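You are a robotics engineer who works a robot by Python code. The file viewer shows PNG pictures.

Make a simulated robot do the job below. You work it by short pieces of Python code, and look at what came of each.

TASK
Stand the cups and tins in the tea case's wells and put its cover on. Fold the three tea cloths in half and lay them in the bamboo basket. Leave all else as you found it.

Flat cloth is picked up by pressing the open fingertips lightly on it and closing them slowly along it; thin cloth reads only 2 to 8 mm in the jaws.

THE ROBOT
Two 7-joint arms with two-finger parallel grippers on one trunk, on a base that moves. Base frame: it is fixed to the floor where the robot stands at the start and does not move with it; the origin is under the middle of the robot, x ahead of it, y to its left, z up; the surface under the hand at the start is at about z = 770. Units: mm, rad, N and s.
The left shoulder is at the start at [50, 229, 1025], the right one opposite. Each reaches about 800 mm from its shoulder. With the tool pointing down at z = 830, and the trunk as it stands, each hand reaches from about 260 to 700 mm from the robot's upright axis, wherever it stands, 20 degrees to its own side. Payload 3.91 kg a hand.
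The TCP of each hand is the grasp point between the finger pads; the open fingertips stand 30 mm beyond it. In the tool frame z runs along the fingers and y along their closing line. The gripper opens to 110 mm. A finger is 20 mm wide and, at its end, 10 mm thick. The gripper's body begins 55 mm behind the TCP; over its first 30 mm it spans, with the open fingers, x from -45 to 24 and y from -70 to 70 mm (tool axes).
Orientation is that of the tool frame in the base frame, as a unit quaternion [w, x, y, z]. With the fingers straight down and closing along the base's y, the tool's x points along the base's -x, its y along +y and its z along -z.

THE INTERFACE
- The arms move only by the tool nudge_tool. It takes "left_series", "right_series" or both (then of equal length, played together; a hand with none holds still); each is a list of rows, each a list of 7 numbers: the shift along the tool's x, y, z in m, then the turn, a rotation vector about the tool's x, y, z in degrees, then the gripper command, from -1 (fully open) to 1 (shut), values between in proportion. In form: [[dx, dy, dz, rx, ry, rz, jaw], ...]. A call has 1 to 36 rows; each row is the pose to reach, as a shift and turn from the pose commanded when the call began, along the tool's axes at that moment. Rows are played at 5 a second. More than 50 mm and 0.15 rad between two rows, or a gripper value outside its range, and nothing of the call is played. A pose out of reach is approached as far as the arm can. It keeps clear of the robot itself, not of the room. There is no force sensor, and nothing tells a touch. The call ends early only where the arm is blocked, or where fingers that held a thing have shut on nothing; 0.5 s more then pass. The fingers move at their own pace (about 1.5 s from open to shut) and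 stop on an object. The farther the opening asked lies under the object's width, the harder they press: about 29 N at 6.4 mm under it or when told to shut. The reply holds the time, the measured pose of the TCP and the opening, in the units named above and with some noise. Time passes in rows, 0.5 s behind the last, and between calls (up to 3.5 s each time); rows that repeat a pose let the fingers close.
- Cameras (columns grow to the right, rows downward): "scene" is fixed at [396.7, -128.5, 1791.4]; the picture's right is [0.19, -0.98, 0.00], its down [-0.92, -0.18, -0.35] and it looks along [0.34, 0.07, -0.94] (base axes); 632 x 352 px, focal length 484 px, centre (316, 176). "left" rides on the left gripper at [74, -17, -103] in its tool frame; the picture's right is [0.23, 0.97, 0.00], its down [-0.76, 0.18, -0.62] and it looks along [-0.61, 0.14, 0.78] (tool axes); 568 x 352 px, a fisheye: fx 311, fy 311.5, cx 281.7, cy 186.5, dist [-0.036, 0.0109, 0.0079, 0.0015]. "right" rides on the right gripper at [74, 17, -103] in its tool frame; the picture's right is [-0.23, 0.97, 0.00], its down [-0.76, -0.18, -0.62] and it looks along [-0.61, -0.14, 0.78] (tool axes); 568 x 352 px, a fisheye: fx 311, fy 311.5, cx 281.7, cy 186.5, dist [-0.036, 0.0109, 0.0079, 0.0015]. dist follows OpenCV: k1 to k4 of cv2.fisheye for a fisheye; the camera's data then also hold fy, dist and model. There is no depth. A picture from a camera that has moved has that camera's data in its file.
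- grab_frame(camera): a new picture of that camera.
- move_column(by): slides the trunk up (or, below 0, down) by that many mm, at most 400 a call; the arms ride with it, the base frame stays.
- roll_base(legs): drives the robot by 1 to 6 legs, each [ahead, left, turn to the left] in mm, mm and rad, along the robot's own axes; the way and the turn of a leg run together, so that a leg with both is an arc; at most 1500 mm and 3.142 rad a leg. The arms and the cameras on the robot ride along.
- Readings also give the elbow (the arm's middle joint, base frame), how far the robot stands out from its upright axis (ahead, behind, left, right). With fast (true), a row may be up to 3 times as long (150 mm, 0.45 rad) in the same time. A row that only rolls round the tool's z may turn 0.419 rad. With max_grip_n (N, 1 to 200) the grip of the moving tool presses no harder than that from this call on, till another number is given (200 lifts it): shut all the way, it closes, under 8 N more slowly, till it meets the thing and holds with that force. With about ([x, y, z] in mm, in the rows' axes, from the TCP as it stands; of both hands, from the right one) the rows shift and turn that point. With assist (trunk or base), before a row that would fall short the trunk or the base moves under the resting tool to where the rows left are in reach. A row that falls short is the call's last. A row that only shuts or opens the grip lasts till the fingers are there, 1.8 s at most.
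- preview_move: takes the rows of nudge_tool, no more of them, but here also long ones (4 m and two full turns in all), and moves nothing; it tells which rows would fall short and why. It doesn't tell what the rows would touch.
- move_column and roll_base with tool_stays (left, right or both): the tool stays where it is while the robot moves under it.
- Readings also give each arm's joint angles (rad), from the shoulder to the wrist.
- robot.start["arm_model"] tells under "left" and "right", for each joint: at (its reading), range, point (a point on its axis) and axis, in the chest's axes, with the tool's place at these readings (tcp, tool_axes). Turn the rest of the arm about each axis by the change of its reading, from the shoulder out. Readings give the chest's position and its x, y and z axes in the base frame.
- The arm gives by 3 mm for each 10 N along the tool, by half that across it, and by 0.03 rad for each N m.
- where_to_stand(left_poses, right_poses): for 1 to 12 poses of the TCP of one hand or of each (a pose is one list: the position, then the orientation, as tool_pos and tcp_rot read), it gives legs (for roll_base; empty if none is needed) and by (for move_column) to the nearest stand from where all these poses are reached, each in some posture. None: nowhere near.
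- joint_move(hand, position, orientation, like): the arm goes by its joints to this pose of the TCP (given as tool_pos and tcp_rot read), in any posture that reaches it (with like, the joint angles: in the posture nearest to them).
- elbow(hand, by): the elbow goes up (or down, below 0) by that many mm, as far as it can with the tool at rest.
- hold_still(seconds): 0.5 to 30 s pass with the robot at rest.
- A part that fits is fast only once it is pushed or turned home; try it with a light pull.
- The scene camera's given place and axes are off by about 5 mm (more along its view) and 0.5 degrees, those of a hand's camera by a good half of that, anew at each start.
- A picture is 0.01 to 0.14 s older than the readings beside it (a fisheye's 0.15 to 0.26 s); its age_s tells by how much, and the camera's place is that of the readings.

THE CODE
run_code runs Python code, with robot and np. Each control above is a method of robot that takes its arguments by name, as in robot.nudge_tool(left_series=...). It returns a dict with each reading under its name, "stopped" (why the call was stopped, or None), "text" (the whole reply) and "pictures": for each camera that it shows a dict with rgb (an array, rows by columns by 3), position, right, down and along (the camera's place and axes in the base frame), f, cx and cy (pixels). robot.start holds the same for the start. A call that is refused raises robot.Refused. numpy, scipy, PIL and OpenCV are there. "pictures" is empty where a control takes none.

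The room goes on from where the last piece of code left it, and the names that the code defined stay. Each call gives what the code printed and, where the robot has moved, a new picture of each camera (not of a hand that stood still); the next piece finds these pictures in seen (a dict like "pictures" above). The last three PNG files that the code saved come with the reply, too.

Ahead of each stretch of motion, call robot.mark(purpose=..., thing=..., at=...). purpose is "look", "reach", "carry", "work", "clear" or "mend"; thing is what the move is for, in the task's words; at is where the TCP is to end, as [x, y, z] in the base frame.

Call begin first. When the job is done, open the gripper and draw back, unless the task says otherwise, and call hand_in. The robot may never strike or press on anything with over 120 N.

Request:
begin()

```text
The code runs in /workdir/runs/start0.
t: 0.0
left_tool_pos: [492.5, 10.2, 959.8]
left_tcp_rot: [0.002, 0.001, 1.0, -0.004]
left_finger_gap: 109.8
left_joint angles: [1.817, 0.202, -1.527, 1.312, -1.36, 1.712, -2.012]
left_elbow: [348.1, 271.9, 1100.9]
right_tool_pos: [434.8, -388.9, 970.5]
right_tcp_rot: [0.004, -0.003, 1.0, 0.001]
right_finger_gap: 109.8
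right_joint angles: [-0.464, 2.169, 0.492, 1.681, 2.091, -1.463, 0.358]
right_elbow: [147.1, -480.0, 1180.1]
trunk travel left (down, up): [-245.0, 258.0]
robot x, y, heading: [0.8, -1.0, 0.003]
stands out: [540.0, 300.0, 330.0, 550.0]
chest position: [-0.1, 0.1, 1025.1]
chest axes: [[1.0, 0.0, 0.0], [0.0, 1.0, 0.0], [0.0, 0.0, 1.0]]
at 0 s; pictures: scene, right, left
```

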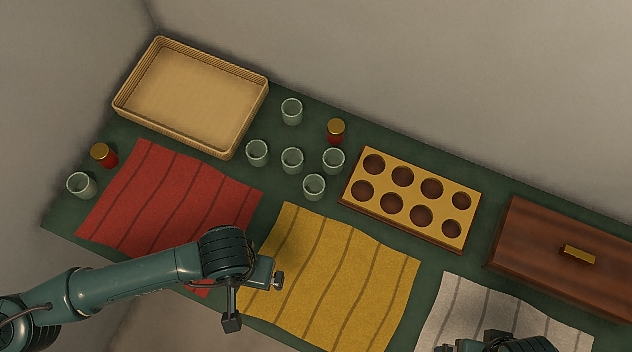

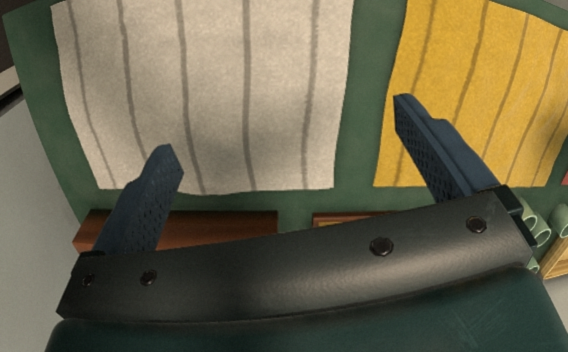

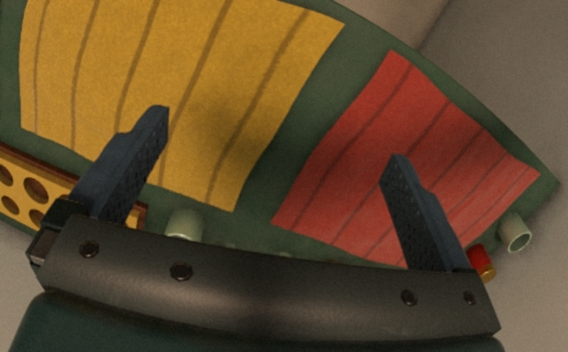

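```python
import cv2, json
from PIL import Image
print(robot.start.keys())
print(robot.start['arm_model'])
P=robot.start['pictures']
for k,v in P.items():
    print(k,{a:(b if a!='rgb' else b.shape) for a,b in v.items()})
def save(img,name,s=3,crop=None):
    if crop is not None:
        img=img[crop[1]:crop[3],crop[0]:crop[2]]
    im=cv2.resize(np.ascontiguousarray(img),None,fx=s,fy=s,interpolation=cv2.INTER_CUBIC)
    Image.fromarray(im).save(name)
save(P['scene']['rgb'],'s0.png',3)
print([m for m in dir(robot) if not m.startswith('_')])
```

```text
dict_keys(['stopped', 'text', 't', 'left_tool_pos', 'left_tcp_rot', 'left_finger_gap', 'left_joint angles', 'left_elbow', 'right_tool_pos', 'right_tcp_rot', 'right_finger_gap', 'right_joint angles', 'right_elbow', 'trunk travel left (down, up)', 'robot x, y, heading', 'stands out', 'chest position', 'chest axes', 'pictures', 'arm_model'])
{'left': {'at': [1.81636, 0.20193, -1.52681, 1.31161, -1.35944, 1.71164, -2.01271], 'range': [[-1.15192, 2.96706], [-0.40143, 2.56563], [-2.56563, 2.56563], [0.03491, 2.51327], [-2.86234, 2.86234], [-2.00713, 2.00713], [-3.00197, 3.00197]], 'point': [[50.0, 164.6, 0.0], [50.0, 229.0, 0.0], [138.4, 247.7, 22.2], [348.3, 271.6, 75.7], [406.1, 194.6, 94.1], [492.0, 12.1, 124.6], [492.2, 11.6, 69.6]], 'axis': [[0.0, -1.0, 0.0], [-0.2431, 0.0, 0.97], [-0.9503, -0.2006, -0.2382], [0.2514, -0.0431, -0.9669], [-0.421, 0.8947, -0.1493], [0.9049, 0.4257, -0.0006], [-0.0033, 0.0085, 1.0]], 'slides': [False, False, False, False, False, False, False], 'tcp': [492.6, 10.5, -65.4], 'tool_axes': [[-1.0, 0.0022, -0.0034], [0.0023, 1.0, -0.0085], [0.0033, -0.0085, -1.0]]}, 'right': {'at': [-0.46373, 2.16875, 0.49253, 1.68023, 2.09056, -1.46328, 0.35849], 'range': [[-1.15192, 2.96706], [-0.40143, 2.56563],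 [-2.56563, 2.56563], [0.03491, 2.51327], [-2.86234, 2.86234], [-2.00713, 2.00713], [-3.00197, 3.00197]], 'point': [[50.0, -164.6, 0.0], [50.0, -229.0, 0.0], [73.4, -305.9, 46.8], [147.3, -479.9, 155.2], [243.6, -461.7, 155.6], [433.3, -389.3, 135.3], [433.7, -389.2, 80.3]], 'axis': [[0.0, -1.0, 0.0], [-0.8944, 0.0, 0.4472], [0.2517, -0.8265, 0.5035], [-0.0972, 0.496, 0.8629], [0.9297, 0.3548, -0.0992], [0.3567, -0.9342, 0.0016], [0.0082, 0.0014, -1.0]], 'slides': [False, False, False, False, False, False, False], 'tcp': [434.9, -389.0, -54.7], 'tool_axes': [[-0.9999, -0.0064, -0.0082], [-0.0064, 1.0, 0.0013], [0.0082, 0.0014, -1.0]]}}
scene {'position': array([ 396.7, -128.5, 1791.4]), 'right': array([ 0.1947, -0.9809,  0.    ]), 'down': array([-0.9201, -0.1826, -0.3464]), 'along': array([ 0.3398,  0.0674, -0.9381]), 'f': 483.6, 'cx': 316.0, 'cy': 176.0, 'age_s': 0.117, 'rgb': (352, 632, 3)}
right {'position': array([ 360. , -373.3, 1072. ]), 'right': array([0.221 , 0.9753, 0.003 ]), 'down': array([ 0.7576, -0.1736,  0.6292]), 'along': array([ 0.6142, -0.1368, -0.7773]), 'f': 311.0, 'cx': 281.7, 'cy': 186.5, 'fy': 311.5, 'dist': array([-0.036 ,  0.0109,  0.0079,  0.0015]), 'model': 'fisheye', 'age_s': 0.227, 'rgb': (352, 568, 3)}
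left {'position': array([ 418.4,   -4.8, 1062.3]), 'right': array([-0.2254,  0.9742, -0.0091]), 'down': array([0.7598, 0.1816, 0.6242]), 'along': array([ 0.6097,  0.1339, -0.7812]), 'f': 311.0, 'cx': 281.7, 'cy': 186.5, 'fy': 311.5, 'dist': array([-0.036 ,  0.0109,  0.0079,  0.0015]), 'model': 'fisheye', 'age_s': 0.195, 'rgb': (352, 568, 3)}
['Refused', 'start']
at 0 s; pictures: s0.png
```

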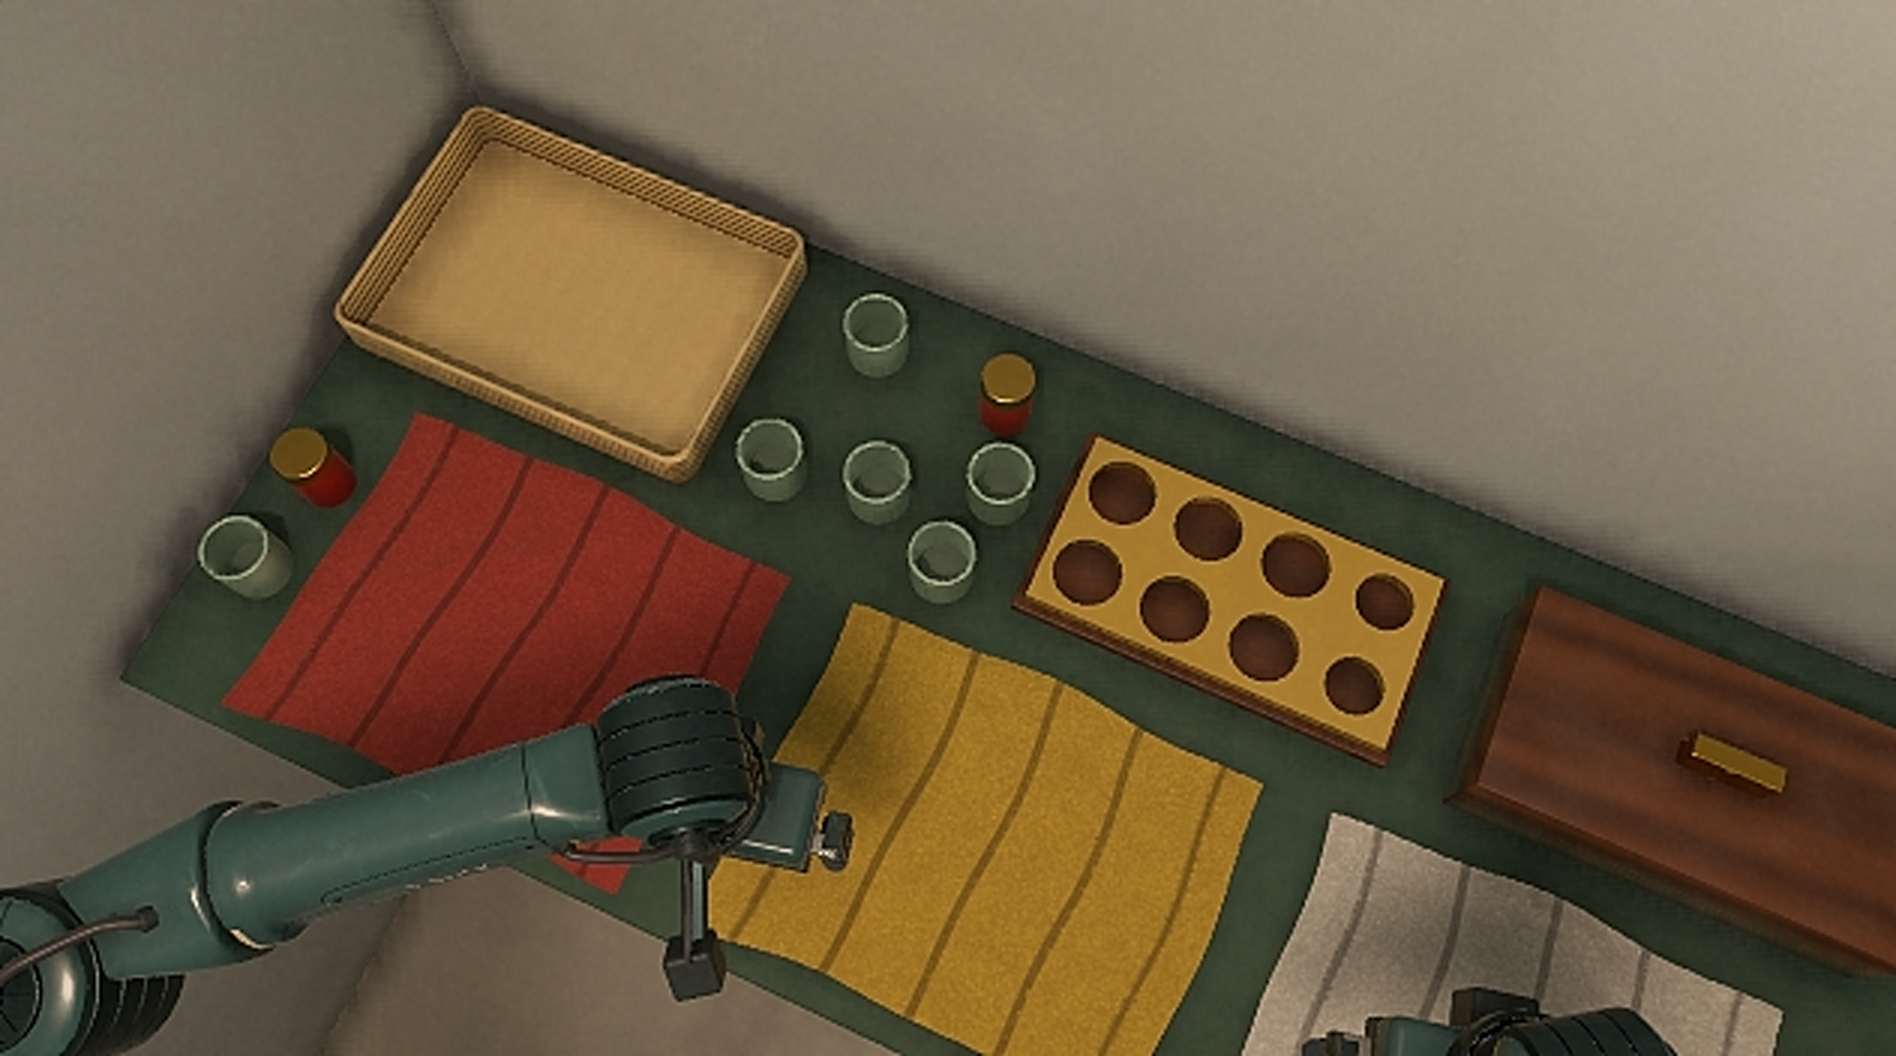

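```python
from scipy.spatial.transform import Rotation as Rot
def ray(c,u,v):
    x=(u-c['cx'])/c['f']; y=(v-c['cy'])/c.get('fy',c['f'])
    if c.get('model')=='fisheye':
        td=np.hypot(x,y); k=c['dist']; t=td
        for _ in range(20):
            t2=t*t; t=t-(t*(1+k[0]*t2+k[1]*t2**2+k[2]*t2**3+k[3]*t2**4)-td)/(1+3*k[0]*t2+5*k[1]*t2**2+7*k[2]*t2**3+9*k[3]*t2**4)
        s=np.sin(t)/max(td,1e-9); d=np.array([x*s,y*s,np.cos(t)])
    else: d=np.array([x,y,1.])
    d=d[0]*np.array(c['right'])+d[1]*np.array(c['down'])+d[2]*np.array(c['along'])
    return d/np.linalg.norm(d)
def hit(c,u,v,z):
    d=ray(c,u,v); p=np.array(c['position']); return p+d*(z-p[2])/d[2]
def proj(c,p):
    p=np.asarray(p,float)-np.array(c['position'])
    X=p@np.array(c['right']);Y=p@np.array(c['down']);Z=p@np.array(c['along'])
    if c.get('model')=='fisheye':
        r=np.hypot(X,Y); t=np.arctan2(r,Z); k=c['dist']; t2=t*t
        td=t*(1+k[0]*t2+k[1]*t2**2+k[2]*t2**3+k[3]*t2**4); s=td/np.maximum(r,1e-9)
        return np.stack([c['cx']+c['f']*X*s,c['cy']+c['fy']*Y*s],-1)
    return np.stack([c['cx']+c['f']*X/Z,c['cy']+c['f']*Y/Z],-1)
def ortho(c,z,xr,yr,s=2,name=None,grid=50):
    xs=np.arange(xr[1],xr[0],-1/s); ys=np.arange(yr[1],yr[0],-1/s)
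    X,Y=np.meshgrid(xs,ys,indexing='ij')
    uv=proj(c,np.stack([X,Y,np.full_like(X,z)],-1)).astype(np.float32)
    im=cv2.remap(np.ascontiguousarray(c['rgb']),uv[...,0],uv[...,1],cv2.INTER_CUBIC)
    if grid:
        ov=im.copy()
        for x in range(int(np.ceil(xr[0]/grid))*grid,int(xr[1]),grid):
            r=int((xr[1]-x)*s); cv2.line(ov,(0,r),(im.shape[1],r),(255,255,255),1); cv2.putText(im,str(x),(2,r-2),0,0.45,(0,255,255),1);cv2.putText(ov,str(x),(2,r-2),0,0.45,(0,255,255),1)
        for y in range(int(np.ceil(yr[0]/grid))*grid,int(yr[1]),grid):
            q=int((yr[1]-y)*s); cv2.line(ov,(q,0),(q,im.shape[0]),(255,255,255),1); cv2.putText(im,str(y),(q+2,12),0,0.45,(0,255,255),1); cv2.putText(ov,str(y),(q+2,12),0,0.45,(0,255,255),1)
        im=cv2.addWeighted(im,0.75,ov,0.25,0)
    if name: Image.fromarray(im).save(name)
    return im
S0=P['scene']
ortho(S0,770,(250,1050),(-750,650),1.35,'o0.png')
ortho(P['left'],770,(250,1050),(-750,650),1.35,'o1.png')
ortho(P['right'],770,(250,1050),(-850,550),1.35,'o2.png');
```

```text
at 0 s; pictures: o0.png, o1.png, o2.png
```

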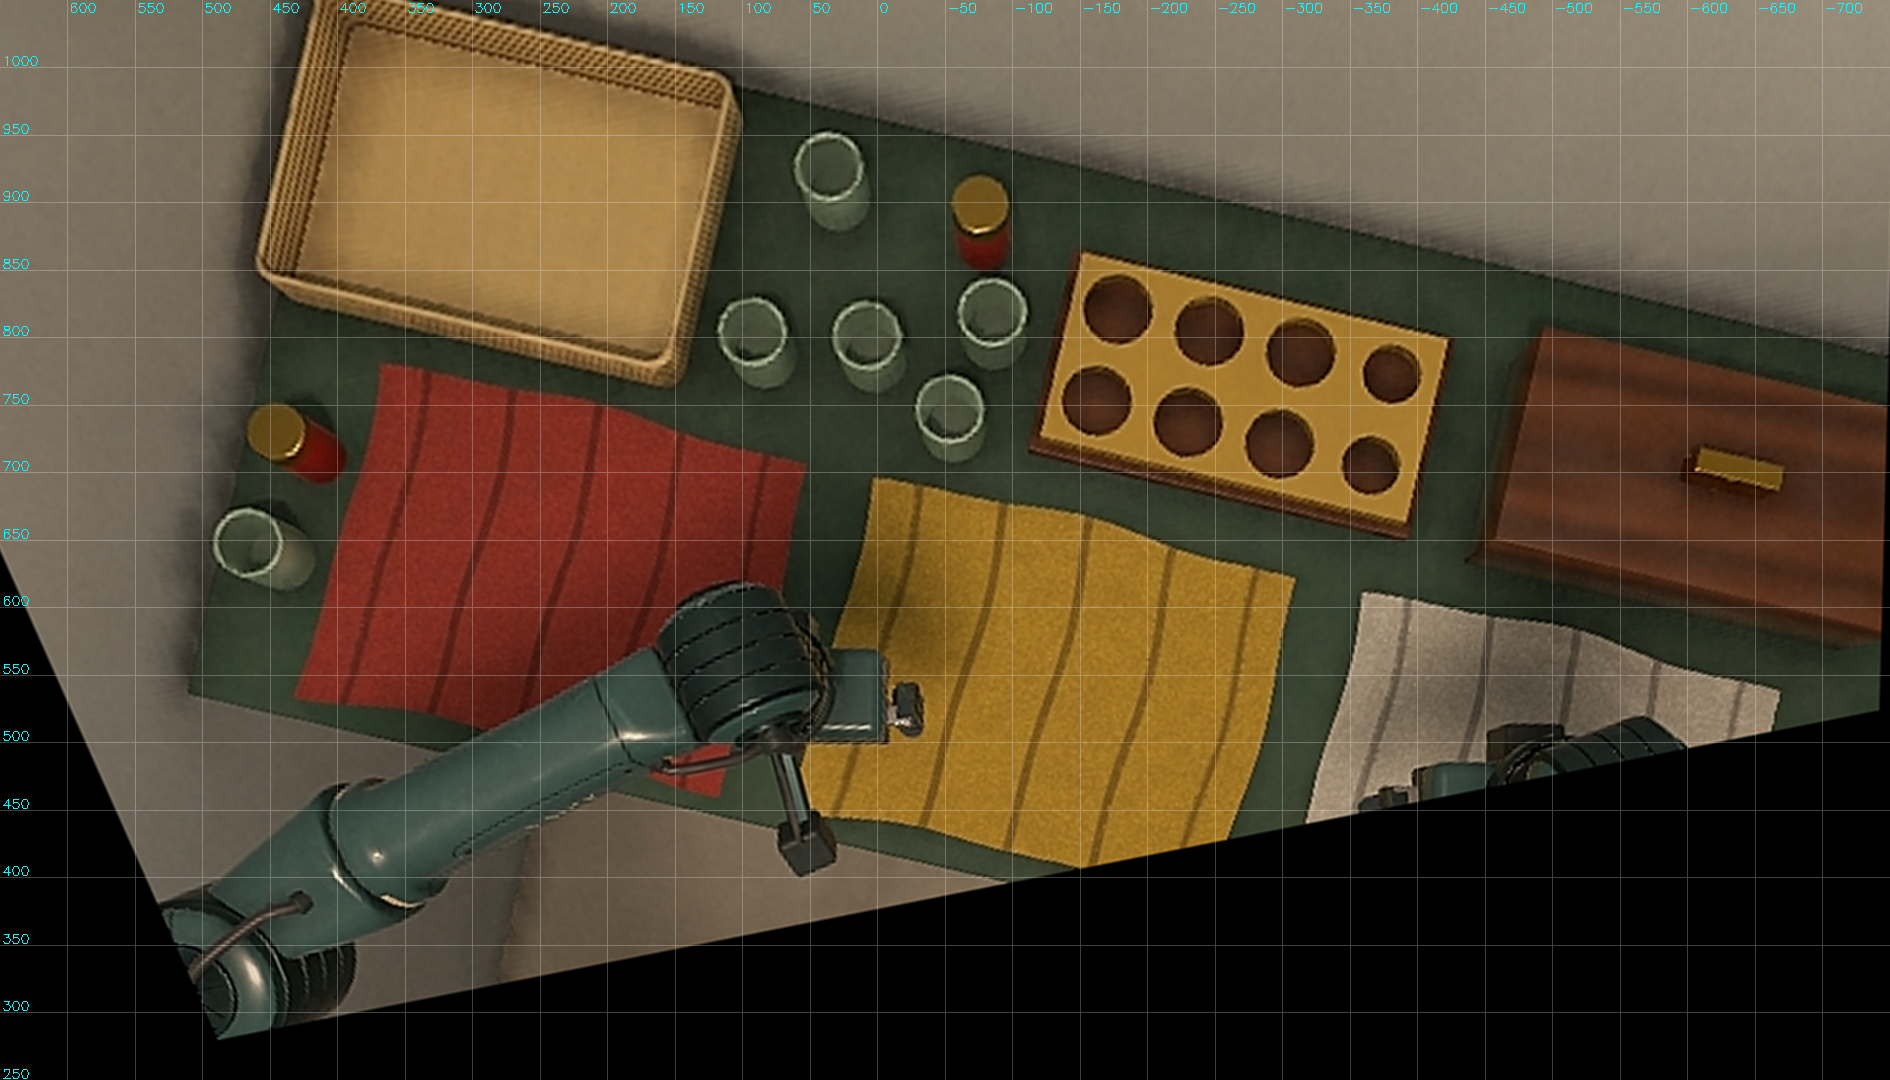

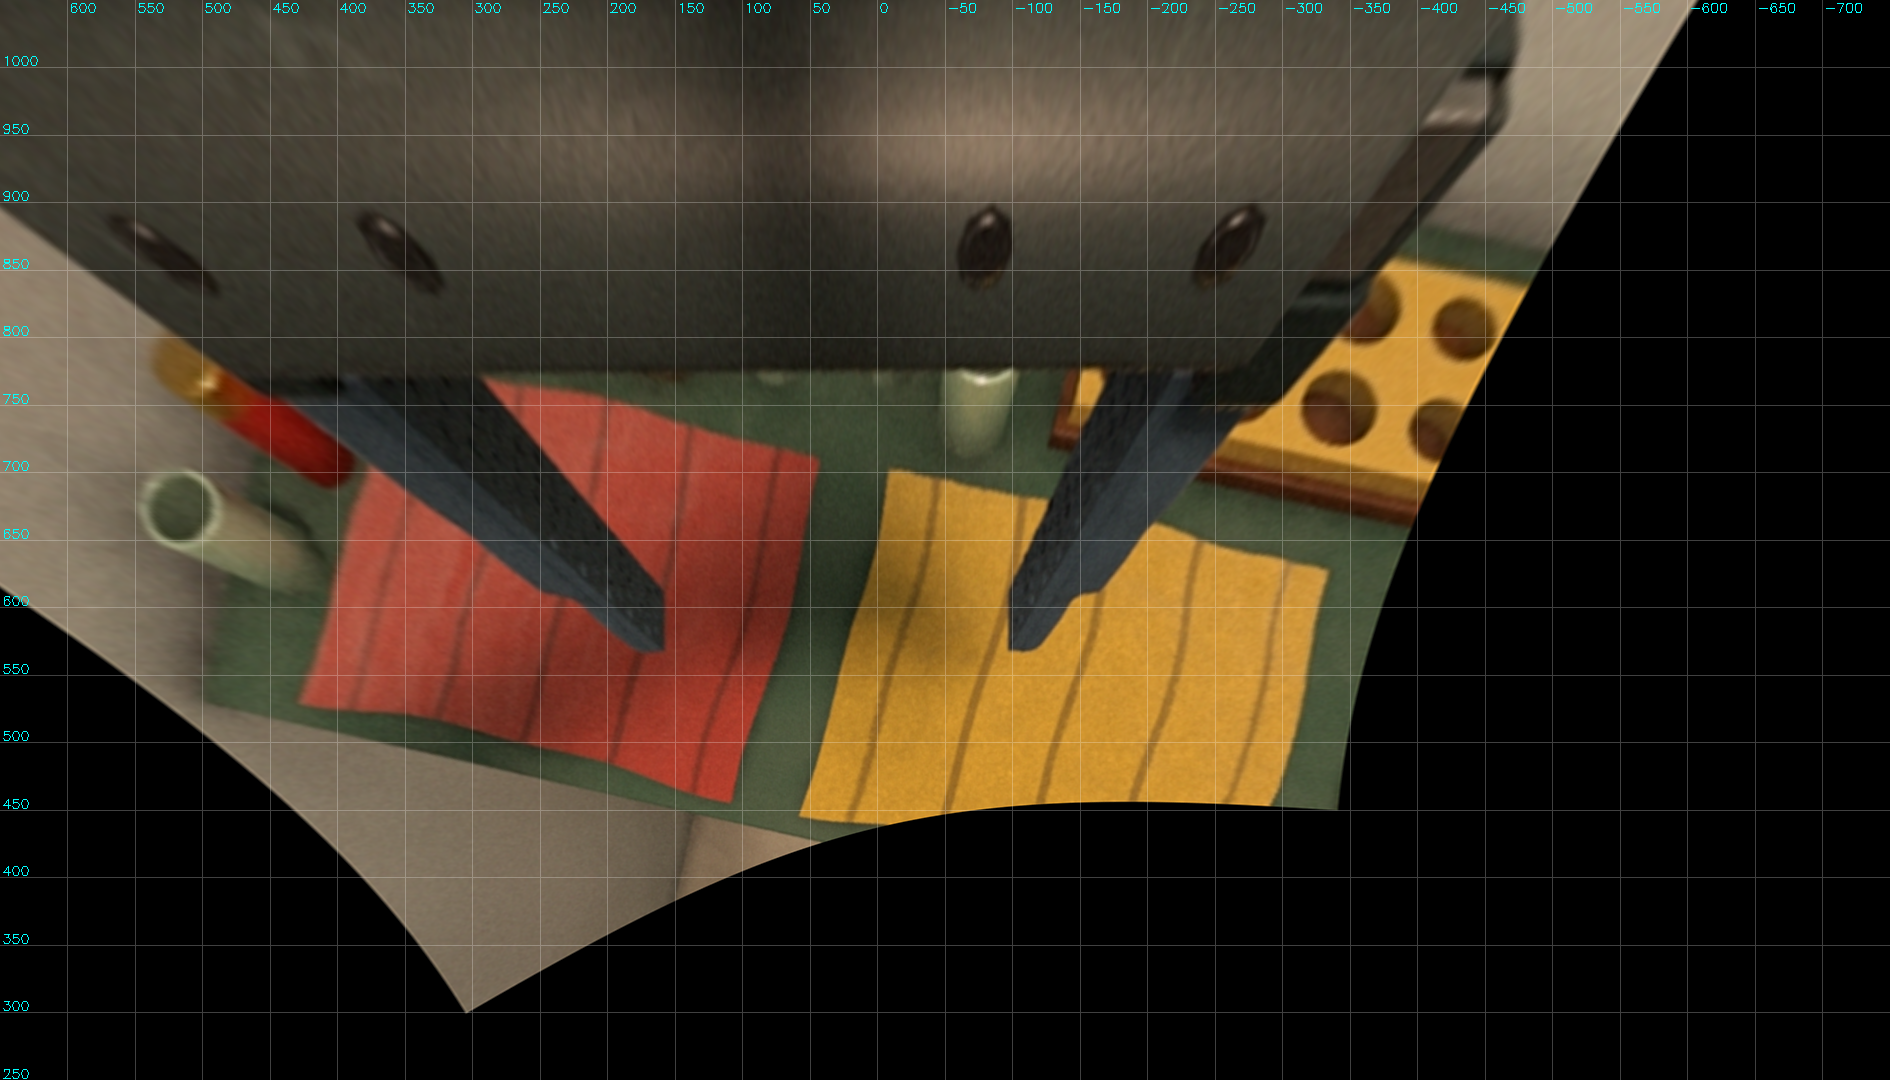

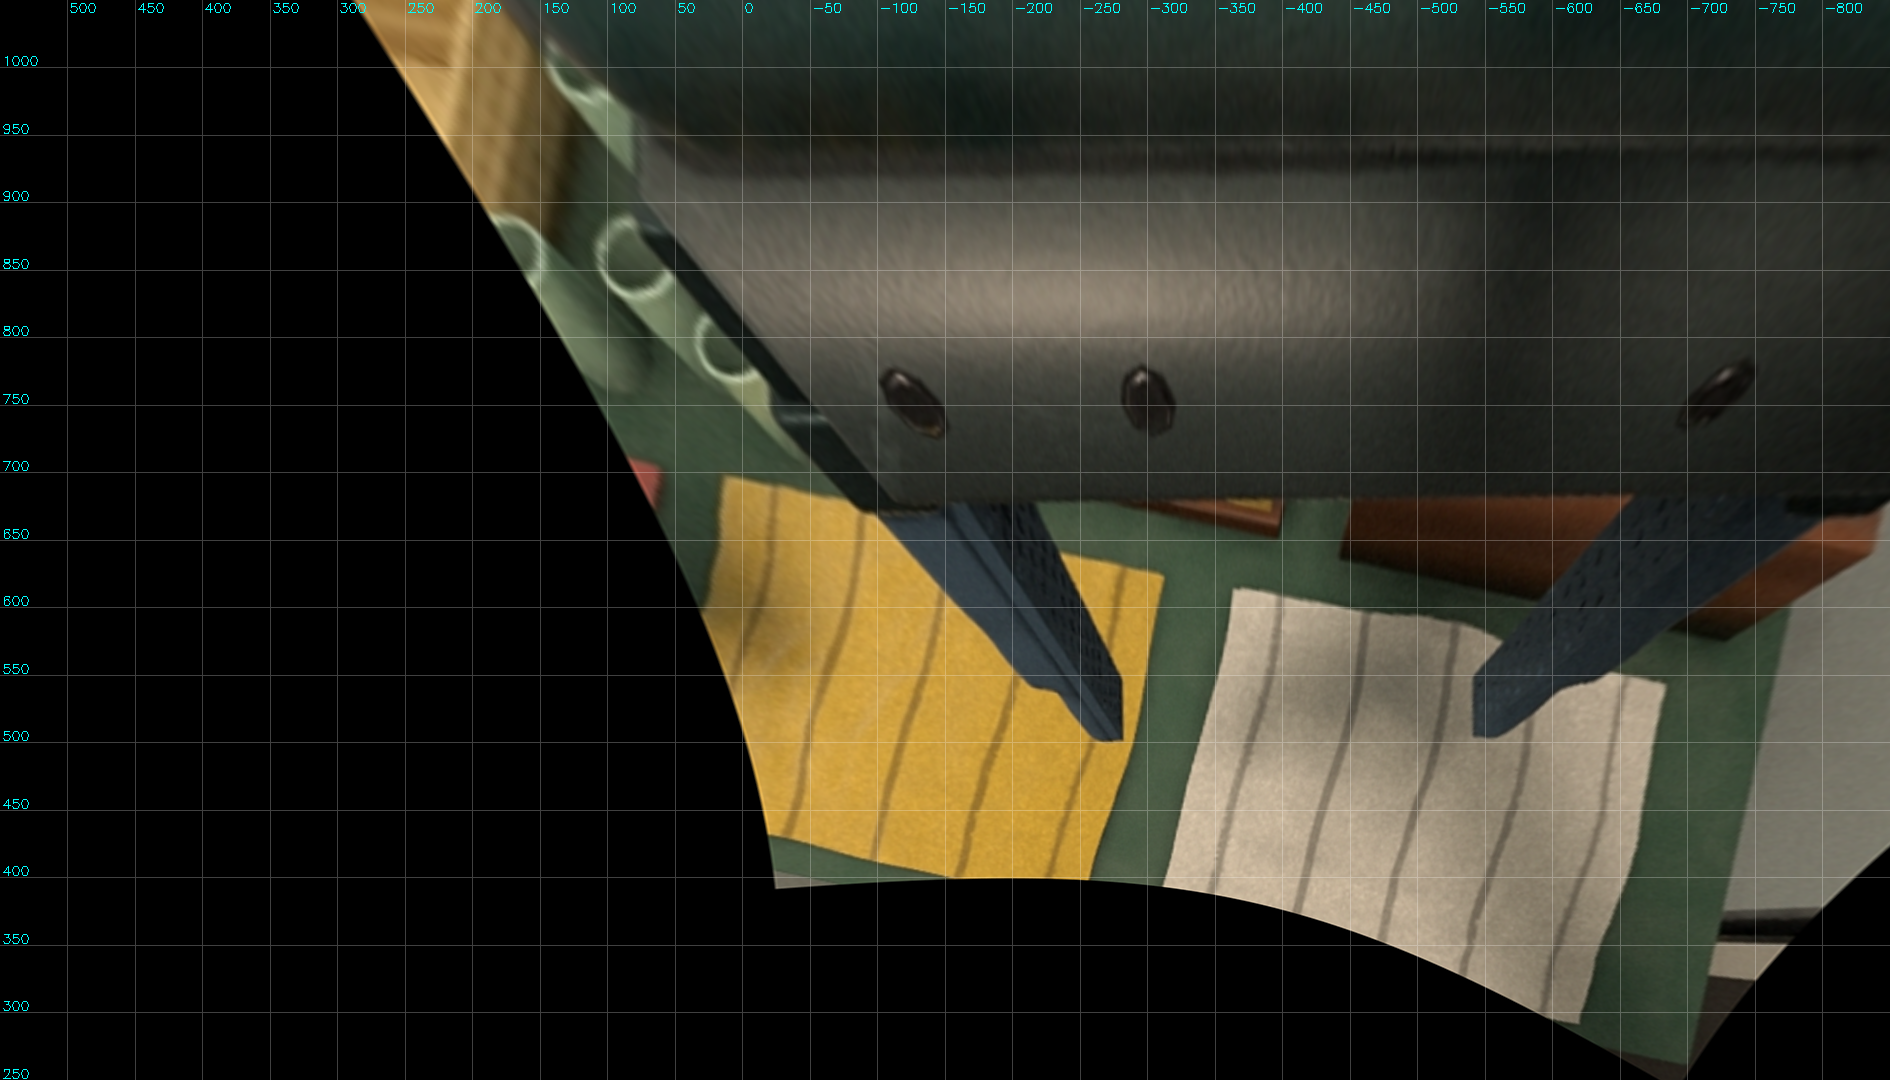

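```python
def grab(cam,n=1):
    ims=[];pos=[];ax=[]
    for i in range(n):
        r=robot.grab_frame(camera=cam); c=r['pictures'][cam]; ims.append(c['rgb'].astype(float)); pos.append(c['position']); ax.append([c['right'],c['down'],c['along']])
    c=dict(c); c['rgb']=np.clip(np.mean(ims,0)+.5,0,255).astype(np.uint8); c['position']=np.mean(pos,0)
    A=np.mean(ax,0); U,_,V=np.linalg.svd(A); A=U@V; c['right'],c['down'],c['along']=A
    c['r']=r
    return c
S0=grab('scene',6); L0=grab('left',4); R0=grab('right',4)
print(S0['r']['text'])
save(S0['rgb'],'a.png',7,(230,85,490,265))
save(L0['rgb'],'b.png',3); save(R0['rgb'],'c.png',3)
```

```text
taken
at 0 s; pictures: a.png, b.png, c.png
```

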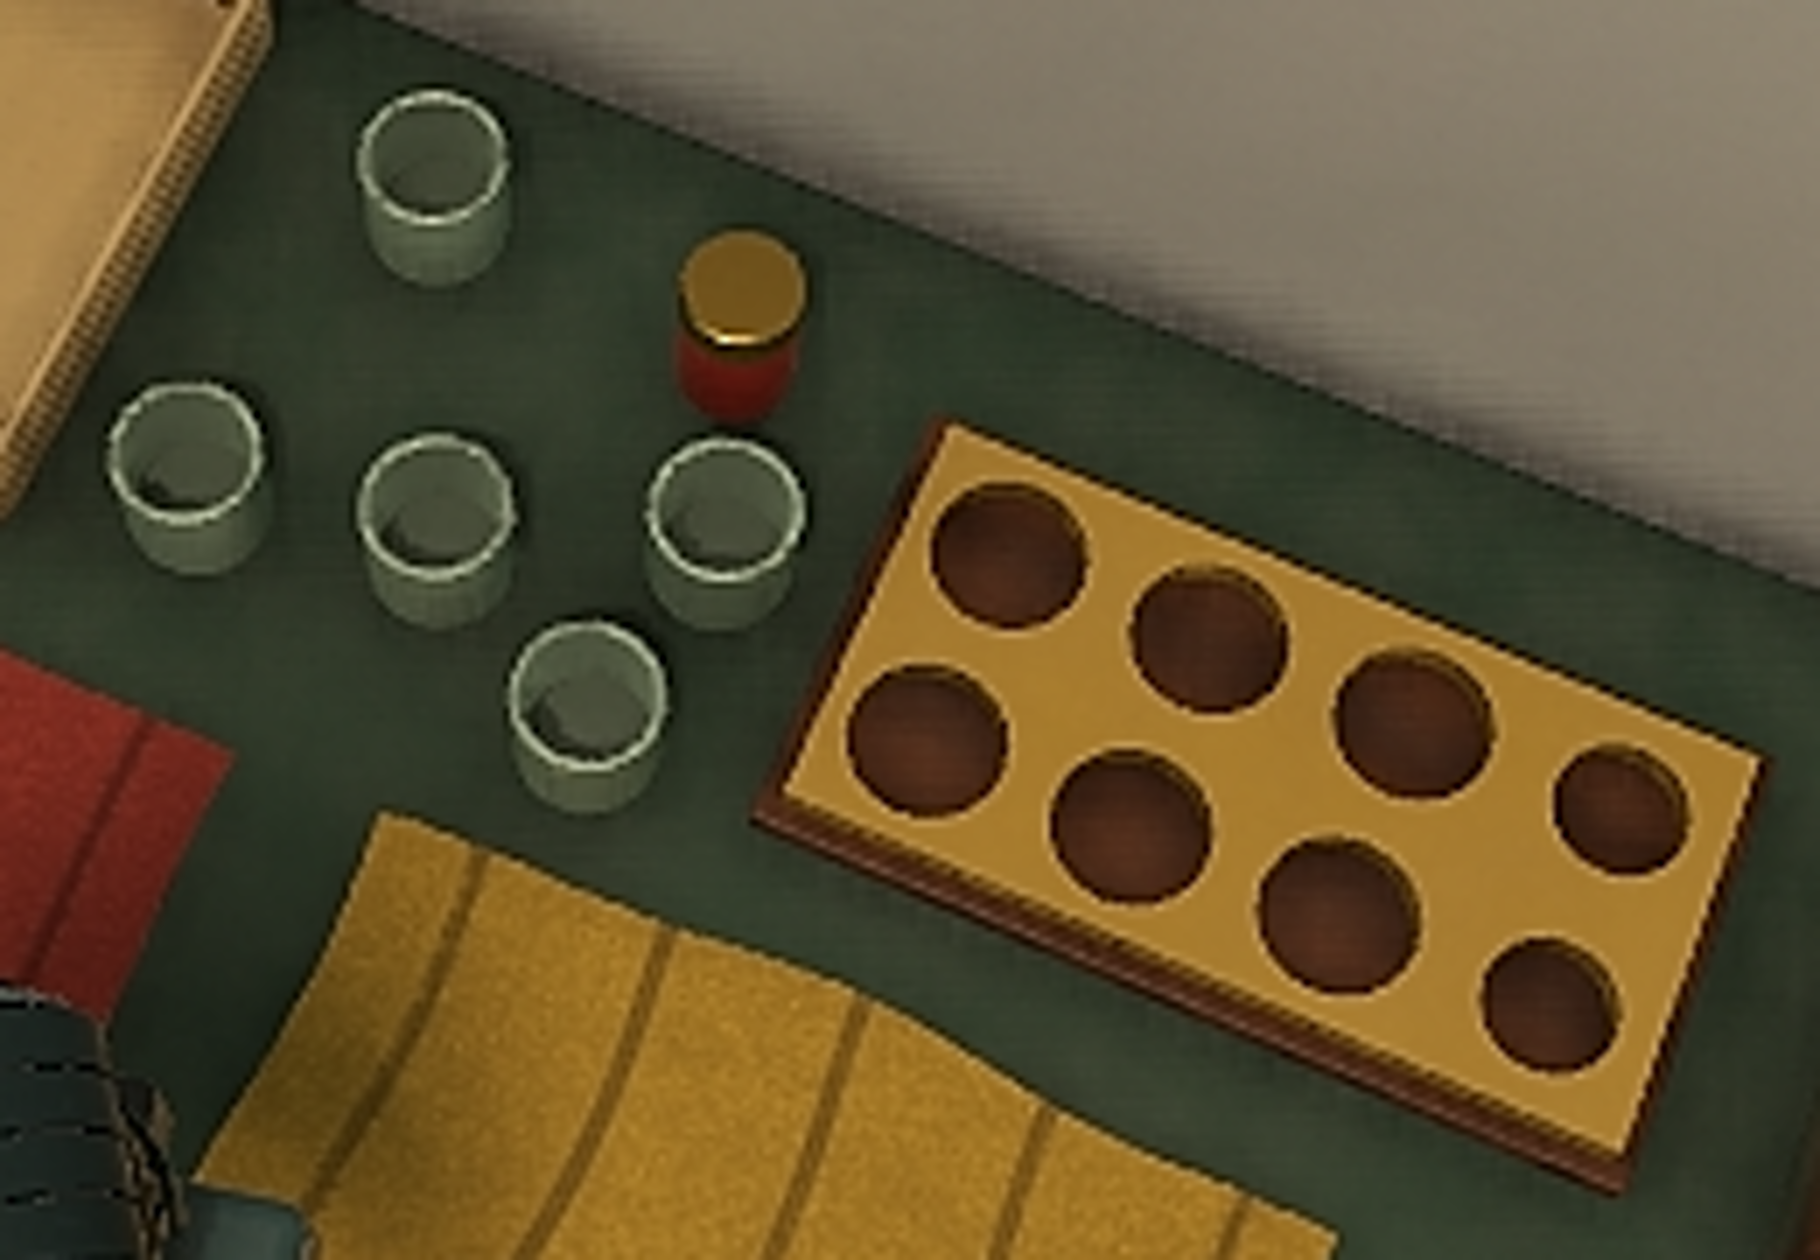

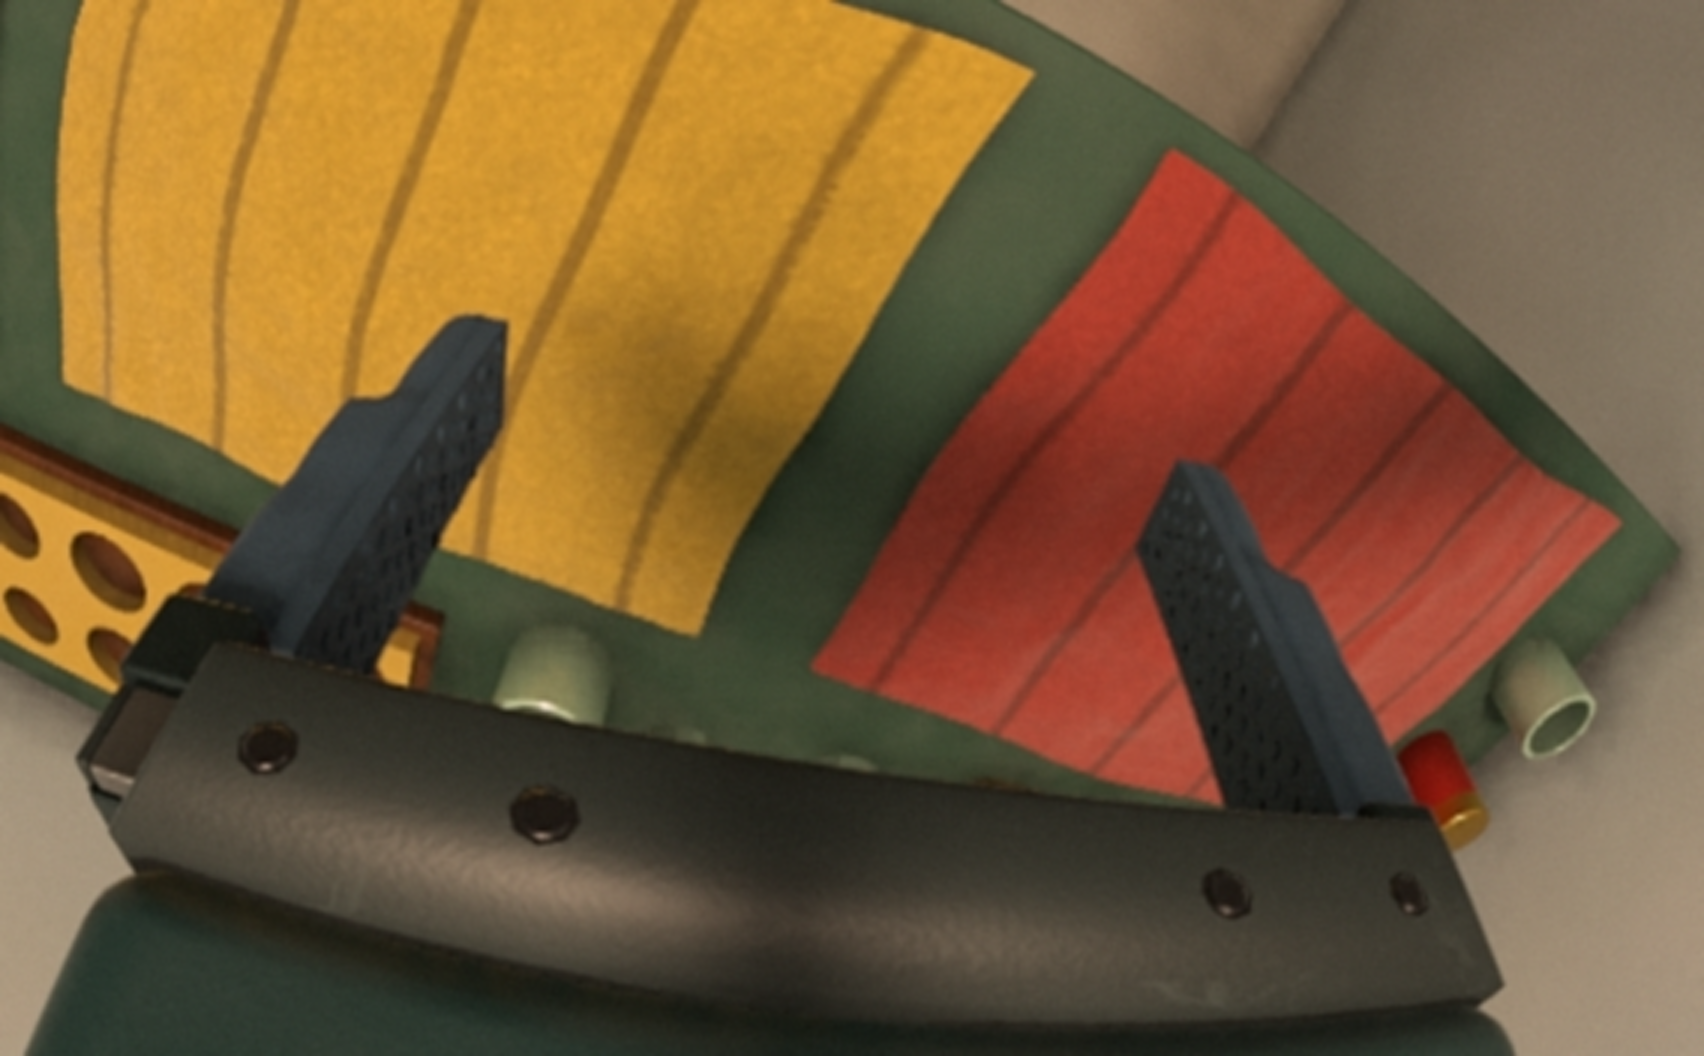

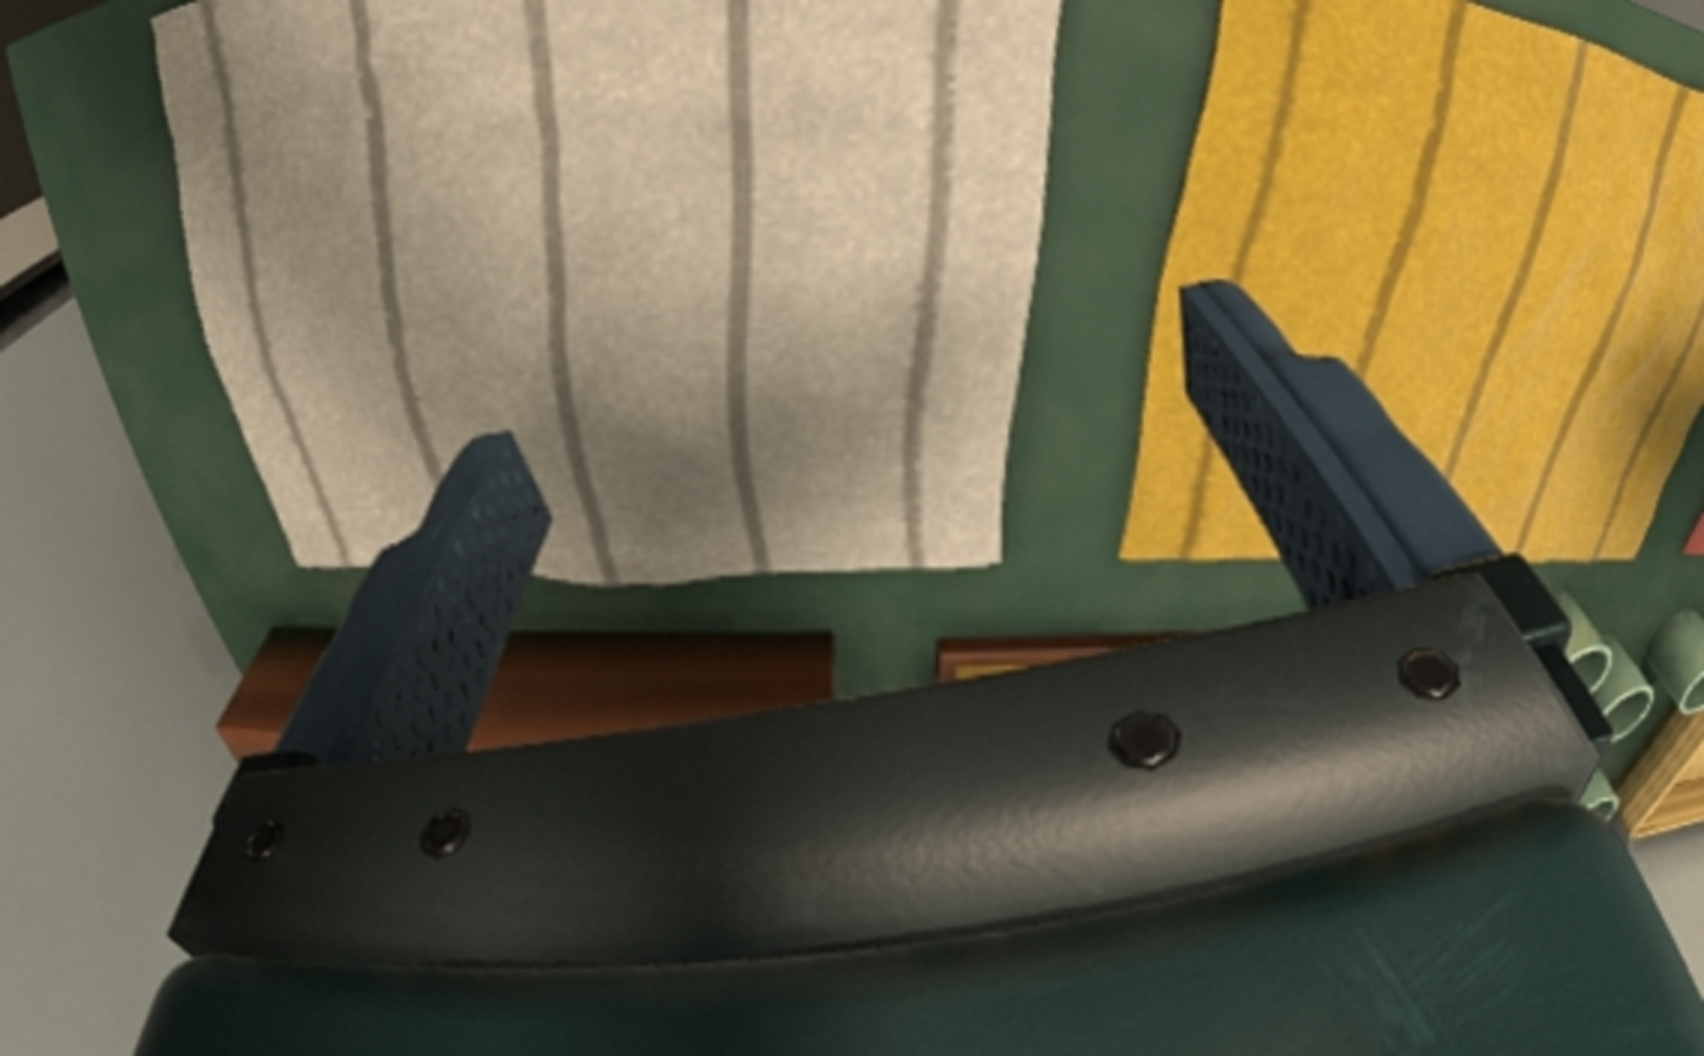

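```python
def tri(obs):
    A=np.zeros((3,3));b=np.zeros(3)
    for c,u,v in obs:
        d=ray(c,u,v);M=np.eye(3)-np.outer(d,d);A+=M;b+=M@c['position']
    p=np.linalg.solve(A,b)
    return p,[round(float(np.linalg.norm(np.cross(p-c['position'],ray(c,u,v)))),1) for c,u,v in obs]
def px(c,u,v,s=3,o=(0,0)): return (c,(u+.5)/s-.5+o[0],(v+.5)/s-.5+o[1])
np.set_printoptions(precision=1,suppress=True,linewidth=160)
pts={'red_nr':[px(L0,1173,149),px(S0,618,893)],'red_nl':[px(L0,1622,522),px(S0,222,706)],
'red_fr':[px(L0,811,667),px(S0,790,577),px(R0,1682,552)],'yel_fl':[px(L0,698,637),px(S0,855,602),px(R0,1636,558)],
'yel_fr':[px(L0,64,383),px(S0,1263,783),px(R0,1119,559)],'tab_nl':[px(L0,1682,548),px(S0,120,679)],
'gr_fl':[px(R0,1001,563),px(S0,1331,813)],'gr_fr':[px(R0,298,567),px(S0,1784,1011)],
'cup6top':[px(L0,1558,727),px(S0,234,549)],'tin2top':[px(L0,1462,826),px(S0,298,452)],
'cover_nl_b':[px(R0,832,632),px(S0,1447,800)],'cover_nr_b':[px(R0,272,630),px(S0,1852,975)],
'case_nr_b':[px(R0,939,640),px(S0,1617,1197,7,(230,85))],'case_nl_b':[px(L0,444,612),px(S0,752,820,7,(230,85))],
'well_n3':[px(L0,108,572),px(S0,1338,915,7,(230,85))],'well_f4':[px(L0,32,616),px(S0,1621,809,7,(230,85))]}
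for k,o in pts.items(): print(k,*tri(o))
a=hit(*px(S0,120,679),770); b=hit(*px(S0,900,1055),770); print(a,b,np.degrees(np.arctan2(b[0]-a[0],a[1]-b[1])))
a=hit(*px(S0,806,241),770); b=hit(*px(S0,1895,675),770); print(a,b,np.degrees(np.arctan2(b[0]-a[0],a[1]-b[1])))
print(hit(*px(L0,1682,548),770),hit(*px(L0,1000,0),770),hit(*px(R0,6,47),770),hit(*px(R0,1632,0),770))
th=np.radians(-12.9)
def Rz(a): return Rot.from_euler('z',a).as_matrix()
Rdown=np.diag([-1.,1,-1])
def quat(R):
    q=Rot.from_matrix(R).as_quat(); return [float(q[3]),float(q[0]),float(q[1]),float(q[2])]
q=quat(Rz(th)@Rdown)
r=robot.where_to_stand(left_poses=[[902,29,830]+q,[770,-370,830]+q]);print(r['text'])
r=robot.where_to_stand(left_poses=[[1200,29,830]+q]);print(r['text'])
```

```text
red_nr [462.8 127.5 723.9] [1.2, 1.2]
red_nl [531.3 432.7 766.8] [1.3, 1.3]
red_fr [699.7  48.  778.9] [5.8, 5.2, 5.2]
yel_fl [688.2  -2.9 784.5] [4.9, 5.0, 5.2]
yel_fr [ 616.9 -311.9  783.5] [3.9, 5.6, 4.2]
tab_nl [535.6 517.7 758.9] [2.6, 2.6]
gr_fl [ 611.7 -360.8  771.5] [2.6, 2.6]
gr_fr [ 533.8 -661.8  789. ] [3.0, 3.0]
cup6top [637.1 441.5 811.1] [0.1, 0.1]
tin2top [713.6 418.  821.1] [1.2, 1.2]
cover_nl_b [ 636.1 -439.5  770.2] [2.0, 2.0]
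cover_nr_b [ 566.2 -706.7  787. ] [2.5, 2.5]
case_nr_b [ 650.3 -393.3  771.3] [2.5, 2.5]
case_nl_b [ 709.6 -117.   782.1] [5.3, 5.3]
well_n3 [ 705.8 -293.1  809.7] [3.8, 3.8]
well_f4 [ 755.9 -372.9  809.9] [3.2, 3.2]
[536.6 510.2 770. ] [396.3 -95.5 770. ] -13.040510778616502
[988.  106.9 770. ] [ 789.5 -748.5  770. ] -13.067385767229439
[528.9 499.1 770. ] [426.2  41.7 770. ] [ 262.  -699.1  770. ] [395.1 -68.9 770. ]
legs: [[225.0, 75.0, 0.0], [0.0, 0.0, -1.571]]
by: 0.0
legs: None
by: None
at 0 s; pictures: scene
```

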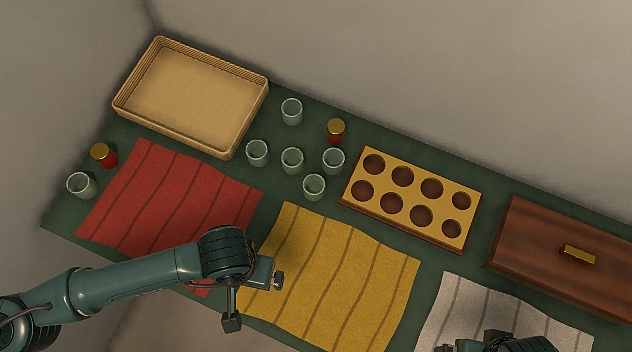

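```python
TH=np.radians(-13.05); RT=Rz(TH)
def W(u,v,z=0): return RT@np.array([u,v,z],float)
def T(p): return RT.T@np.asarray(p,float)
q=quat(RT@Rdown)
for u in (660,700,740,780,820,860,900):
    r=robot.where_to_stand(left_poses=[list(W(u,230,830))+q],right_poses=[list(W(u,-230,830))+q])
    L=r['legs']; print(u,L,r['by'], None if not L else T([L[0][0],L[0][1],0]))
for k,p in dict(C1=(902,29),C2=(786,83),C3=(783,2),C4=(800,-87),C5=(731,-56),C6=(636,440),T1=(868,-79),T2=(711,412),bask=(900,285),handle=(680,-590)).items(): print(k,T([*p,0]))
```

```text
660 [[225.0, 0.0, 0.0]] 0.0 [219.2  50.8   0. ]
700 [[225.0, 0.0, 0.0]] 0.0 [219.2  50.8   0. ]
740 [[225.0, 0.0, 0.0], [0.0, 0.0, -0.262]] 0.0 [219.2  50.8   0. ]
780 [[300.0, 75.0, 0.0], [0.0, 0.0, -0.262]] 0.0 [275.3 140.8   0. ]
820 [[300.0, 75.0, 0.0], [0.0, 0.0, -0.262]] 0.0 [275.3 140.8   0. ]
860 [[300.0, 75.0, 0.0], [0.0, 0.0, -0.262]] 0.0 [275.3 140.8   0. ]
900 None None None
C1 [872.2 231.9   0. ]
C2 [747.  258.3   0. ]
C3 [762.3 178.8   0. ]
C4 [799.   95.9   0. ]
C5 [724.8 110.5   0. ]
C6 [520.2 572.2   0. ]
T1 [863.4 119.    0. ]
T2 [599.6 561.9   0. ]
bask [812.4 480.9   0. ]
handle [ 795.7 -421.2    0. ]
at 0 s; pictures: scene
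```

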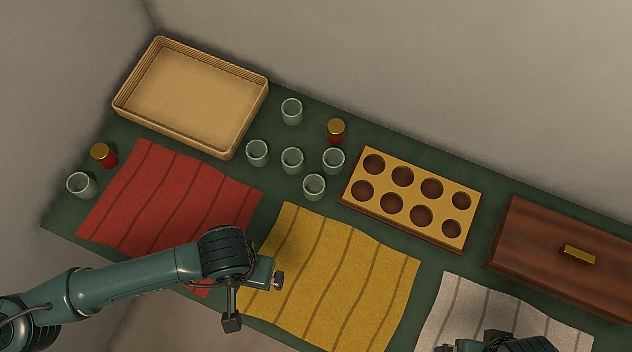

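```python
def wts(lp=None,rp=None):
    kw={}
    if lp: kw['left_poses']=lp
    if rp: kw['right_poses']=rp
    r=robot.where_to_stand(**kw); L=r['legs']
    return L,r['by'],(None if not L else T([L[0][0],L[0][1],0]))
for p in ([-1200,0,830],[-1500,0,830],[0,-1300,830],[0,-1600,830],[-200,1100,830],[-200,1400,830]):
    print(p,wts([p+q]))
for (u,v) in ((860,-100),(880,-100),(880,0),(880,100),(800,250),(800,350),(800,420),(800,480),(700,480),(560,480),(560,-380),(800,-380)):
    print(u,v,wts([list(W(u,v+110,830))+q],[list(W(u,v-110,830))+q]))
```

```text
[-1200, 0, 830] (None, None, None)
[-1500, 0, 830] (None, None, None)
[0, -1300, 830] ([[-225.0, -1125.0, 0.0]], 0.0, array([   34.8, -1146.8,     0. ]))
[0, -1600, 830] ([[-150.0, -1200.0, 0.0], [0.0, 0.0, -1.047]], 0.0, array([  124.8, -1202.9,     0. ]))
[-200, 1100, 830] (None, None, None)
[-200, 1400, 830] (None, None, None)
860 -100 ([[225.0, -150.0, 0.0], [0.0, 0.0, -0.262]], 0.0, array([253.1, -95.3,   0. ]))
880 -100 (None, None, None)
880 0 (None, None, None)
880 100 ([[300.0, 75.0, 0.0], [0.0, 0.0, -0.262]], 0.0, array([275.3, 140.8,   0. ]))
800 250 ([[300.0, 75.0, 0.0], [0.0, 0.0, -0.262]], 100.0, array([275.3, 140.8,   0. ]))
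800 350 ([[300.0, 225.0, 0.0]], 0.0, array([241.4, 286.9,   0. ]))
800 420 ([[300.0, 225.0, 0.0]], 0.0, array([241.4, 286.9,   0. ]))
800 480 ([[300.0, 225.0, 0.0]], 100.0, array([241.4, 286.9,   0. ]))
700 480 ([[300.0, 225.0, 0.0], [0.0, 0.0, -0.262]], 100.0, array([241.4, 286.9,   0. ]))
560 480 ([[225.0, 150.0, 0.0]], 0.0, array([185.3, 196.9,   0. ]))
560 -380 ([[150.0, -225.0, 0.0]], 0.0, array([ 196.9, -185.3,    0. ]))
800 -380 ([[225.0, -225.0, 0.0], [0.0, 0.0, -0.262]], 0.0, array([ 270. , -168.4,    0. ]))
at 0 s; pictures: scene
```

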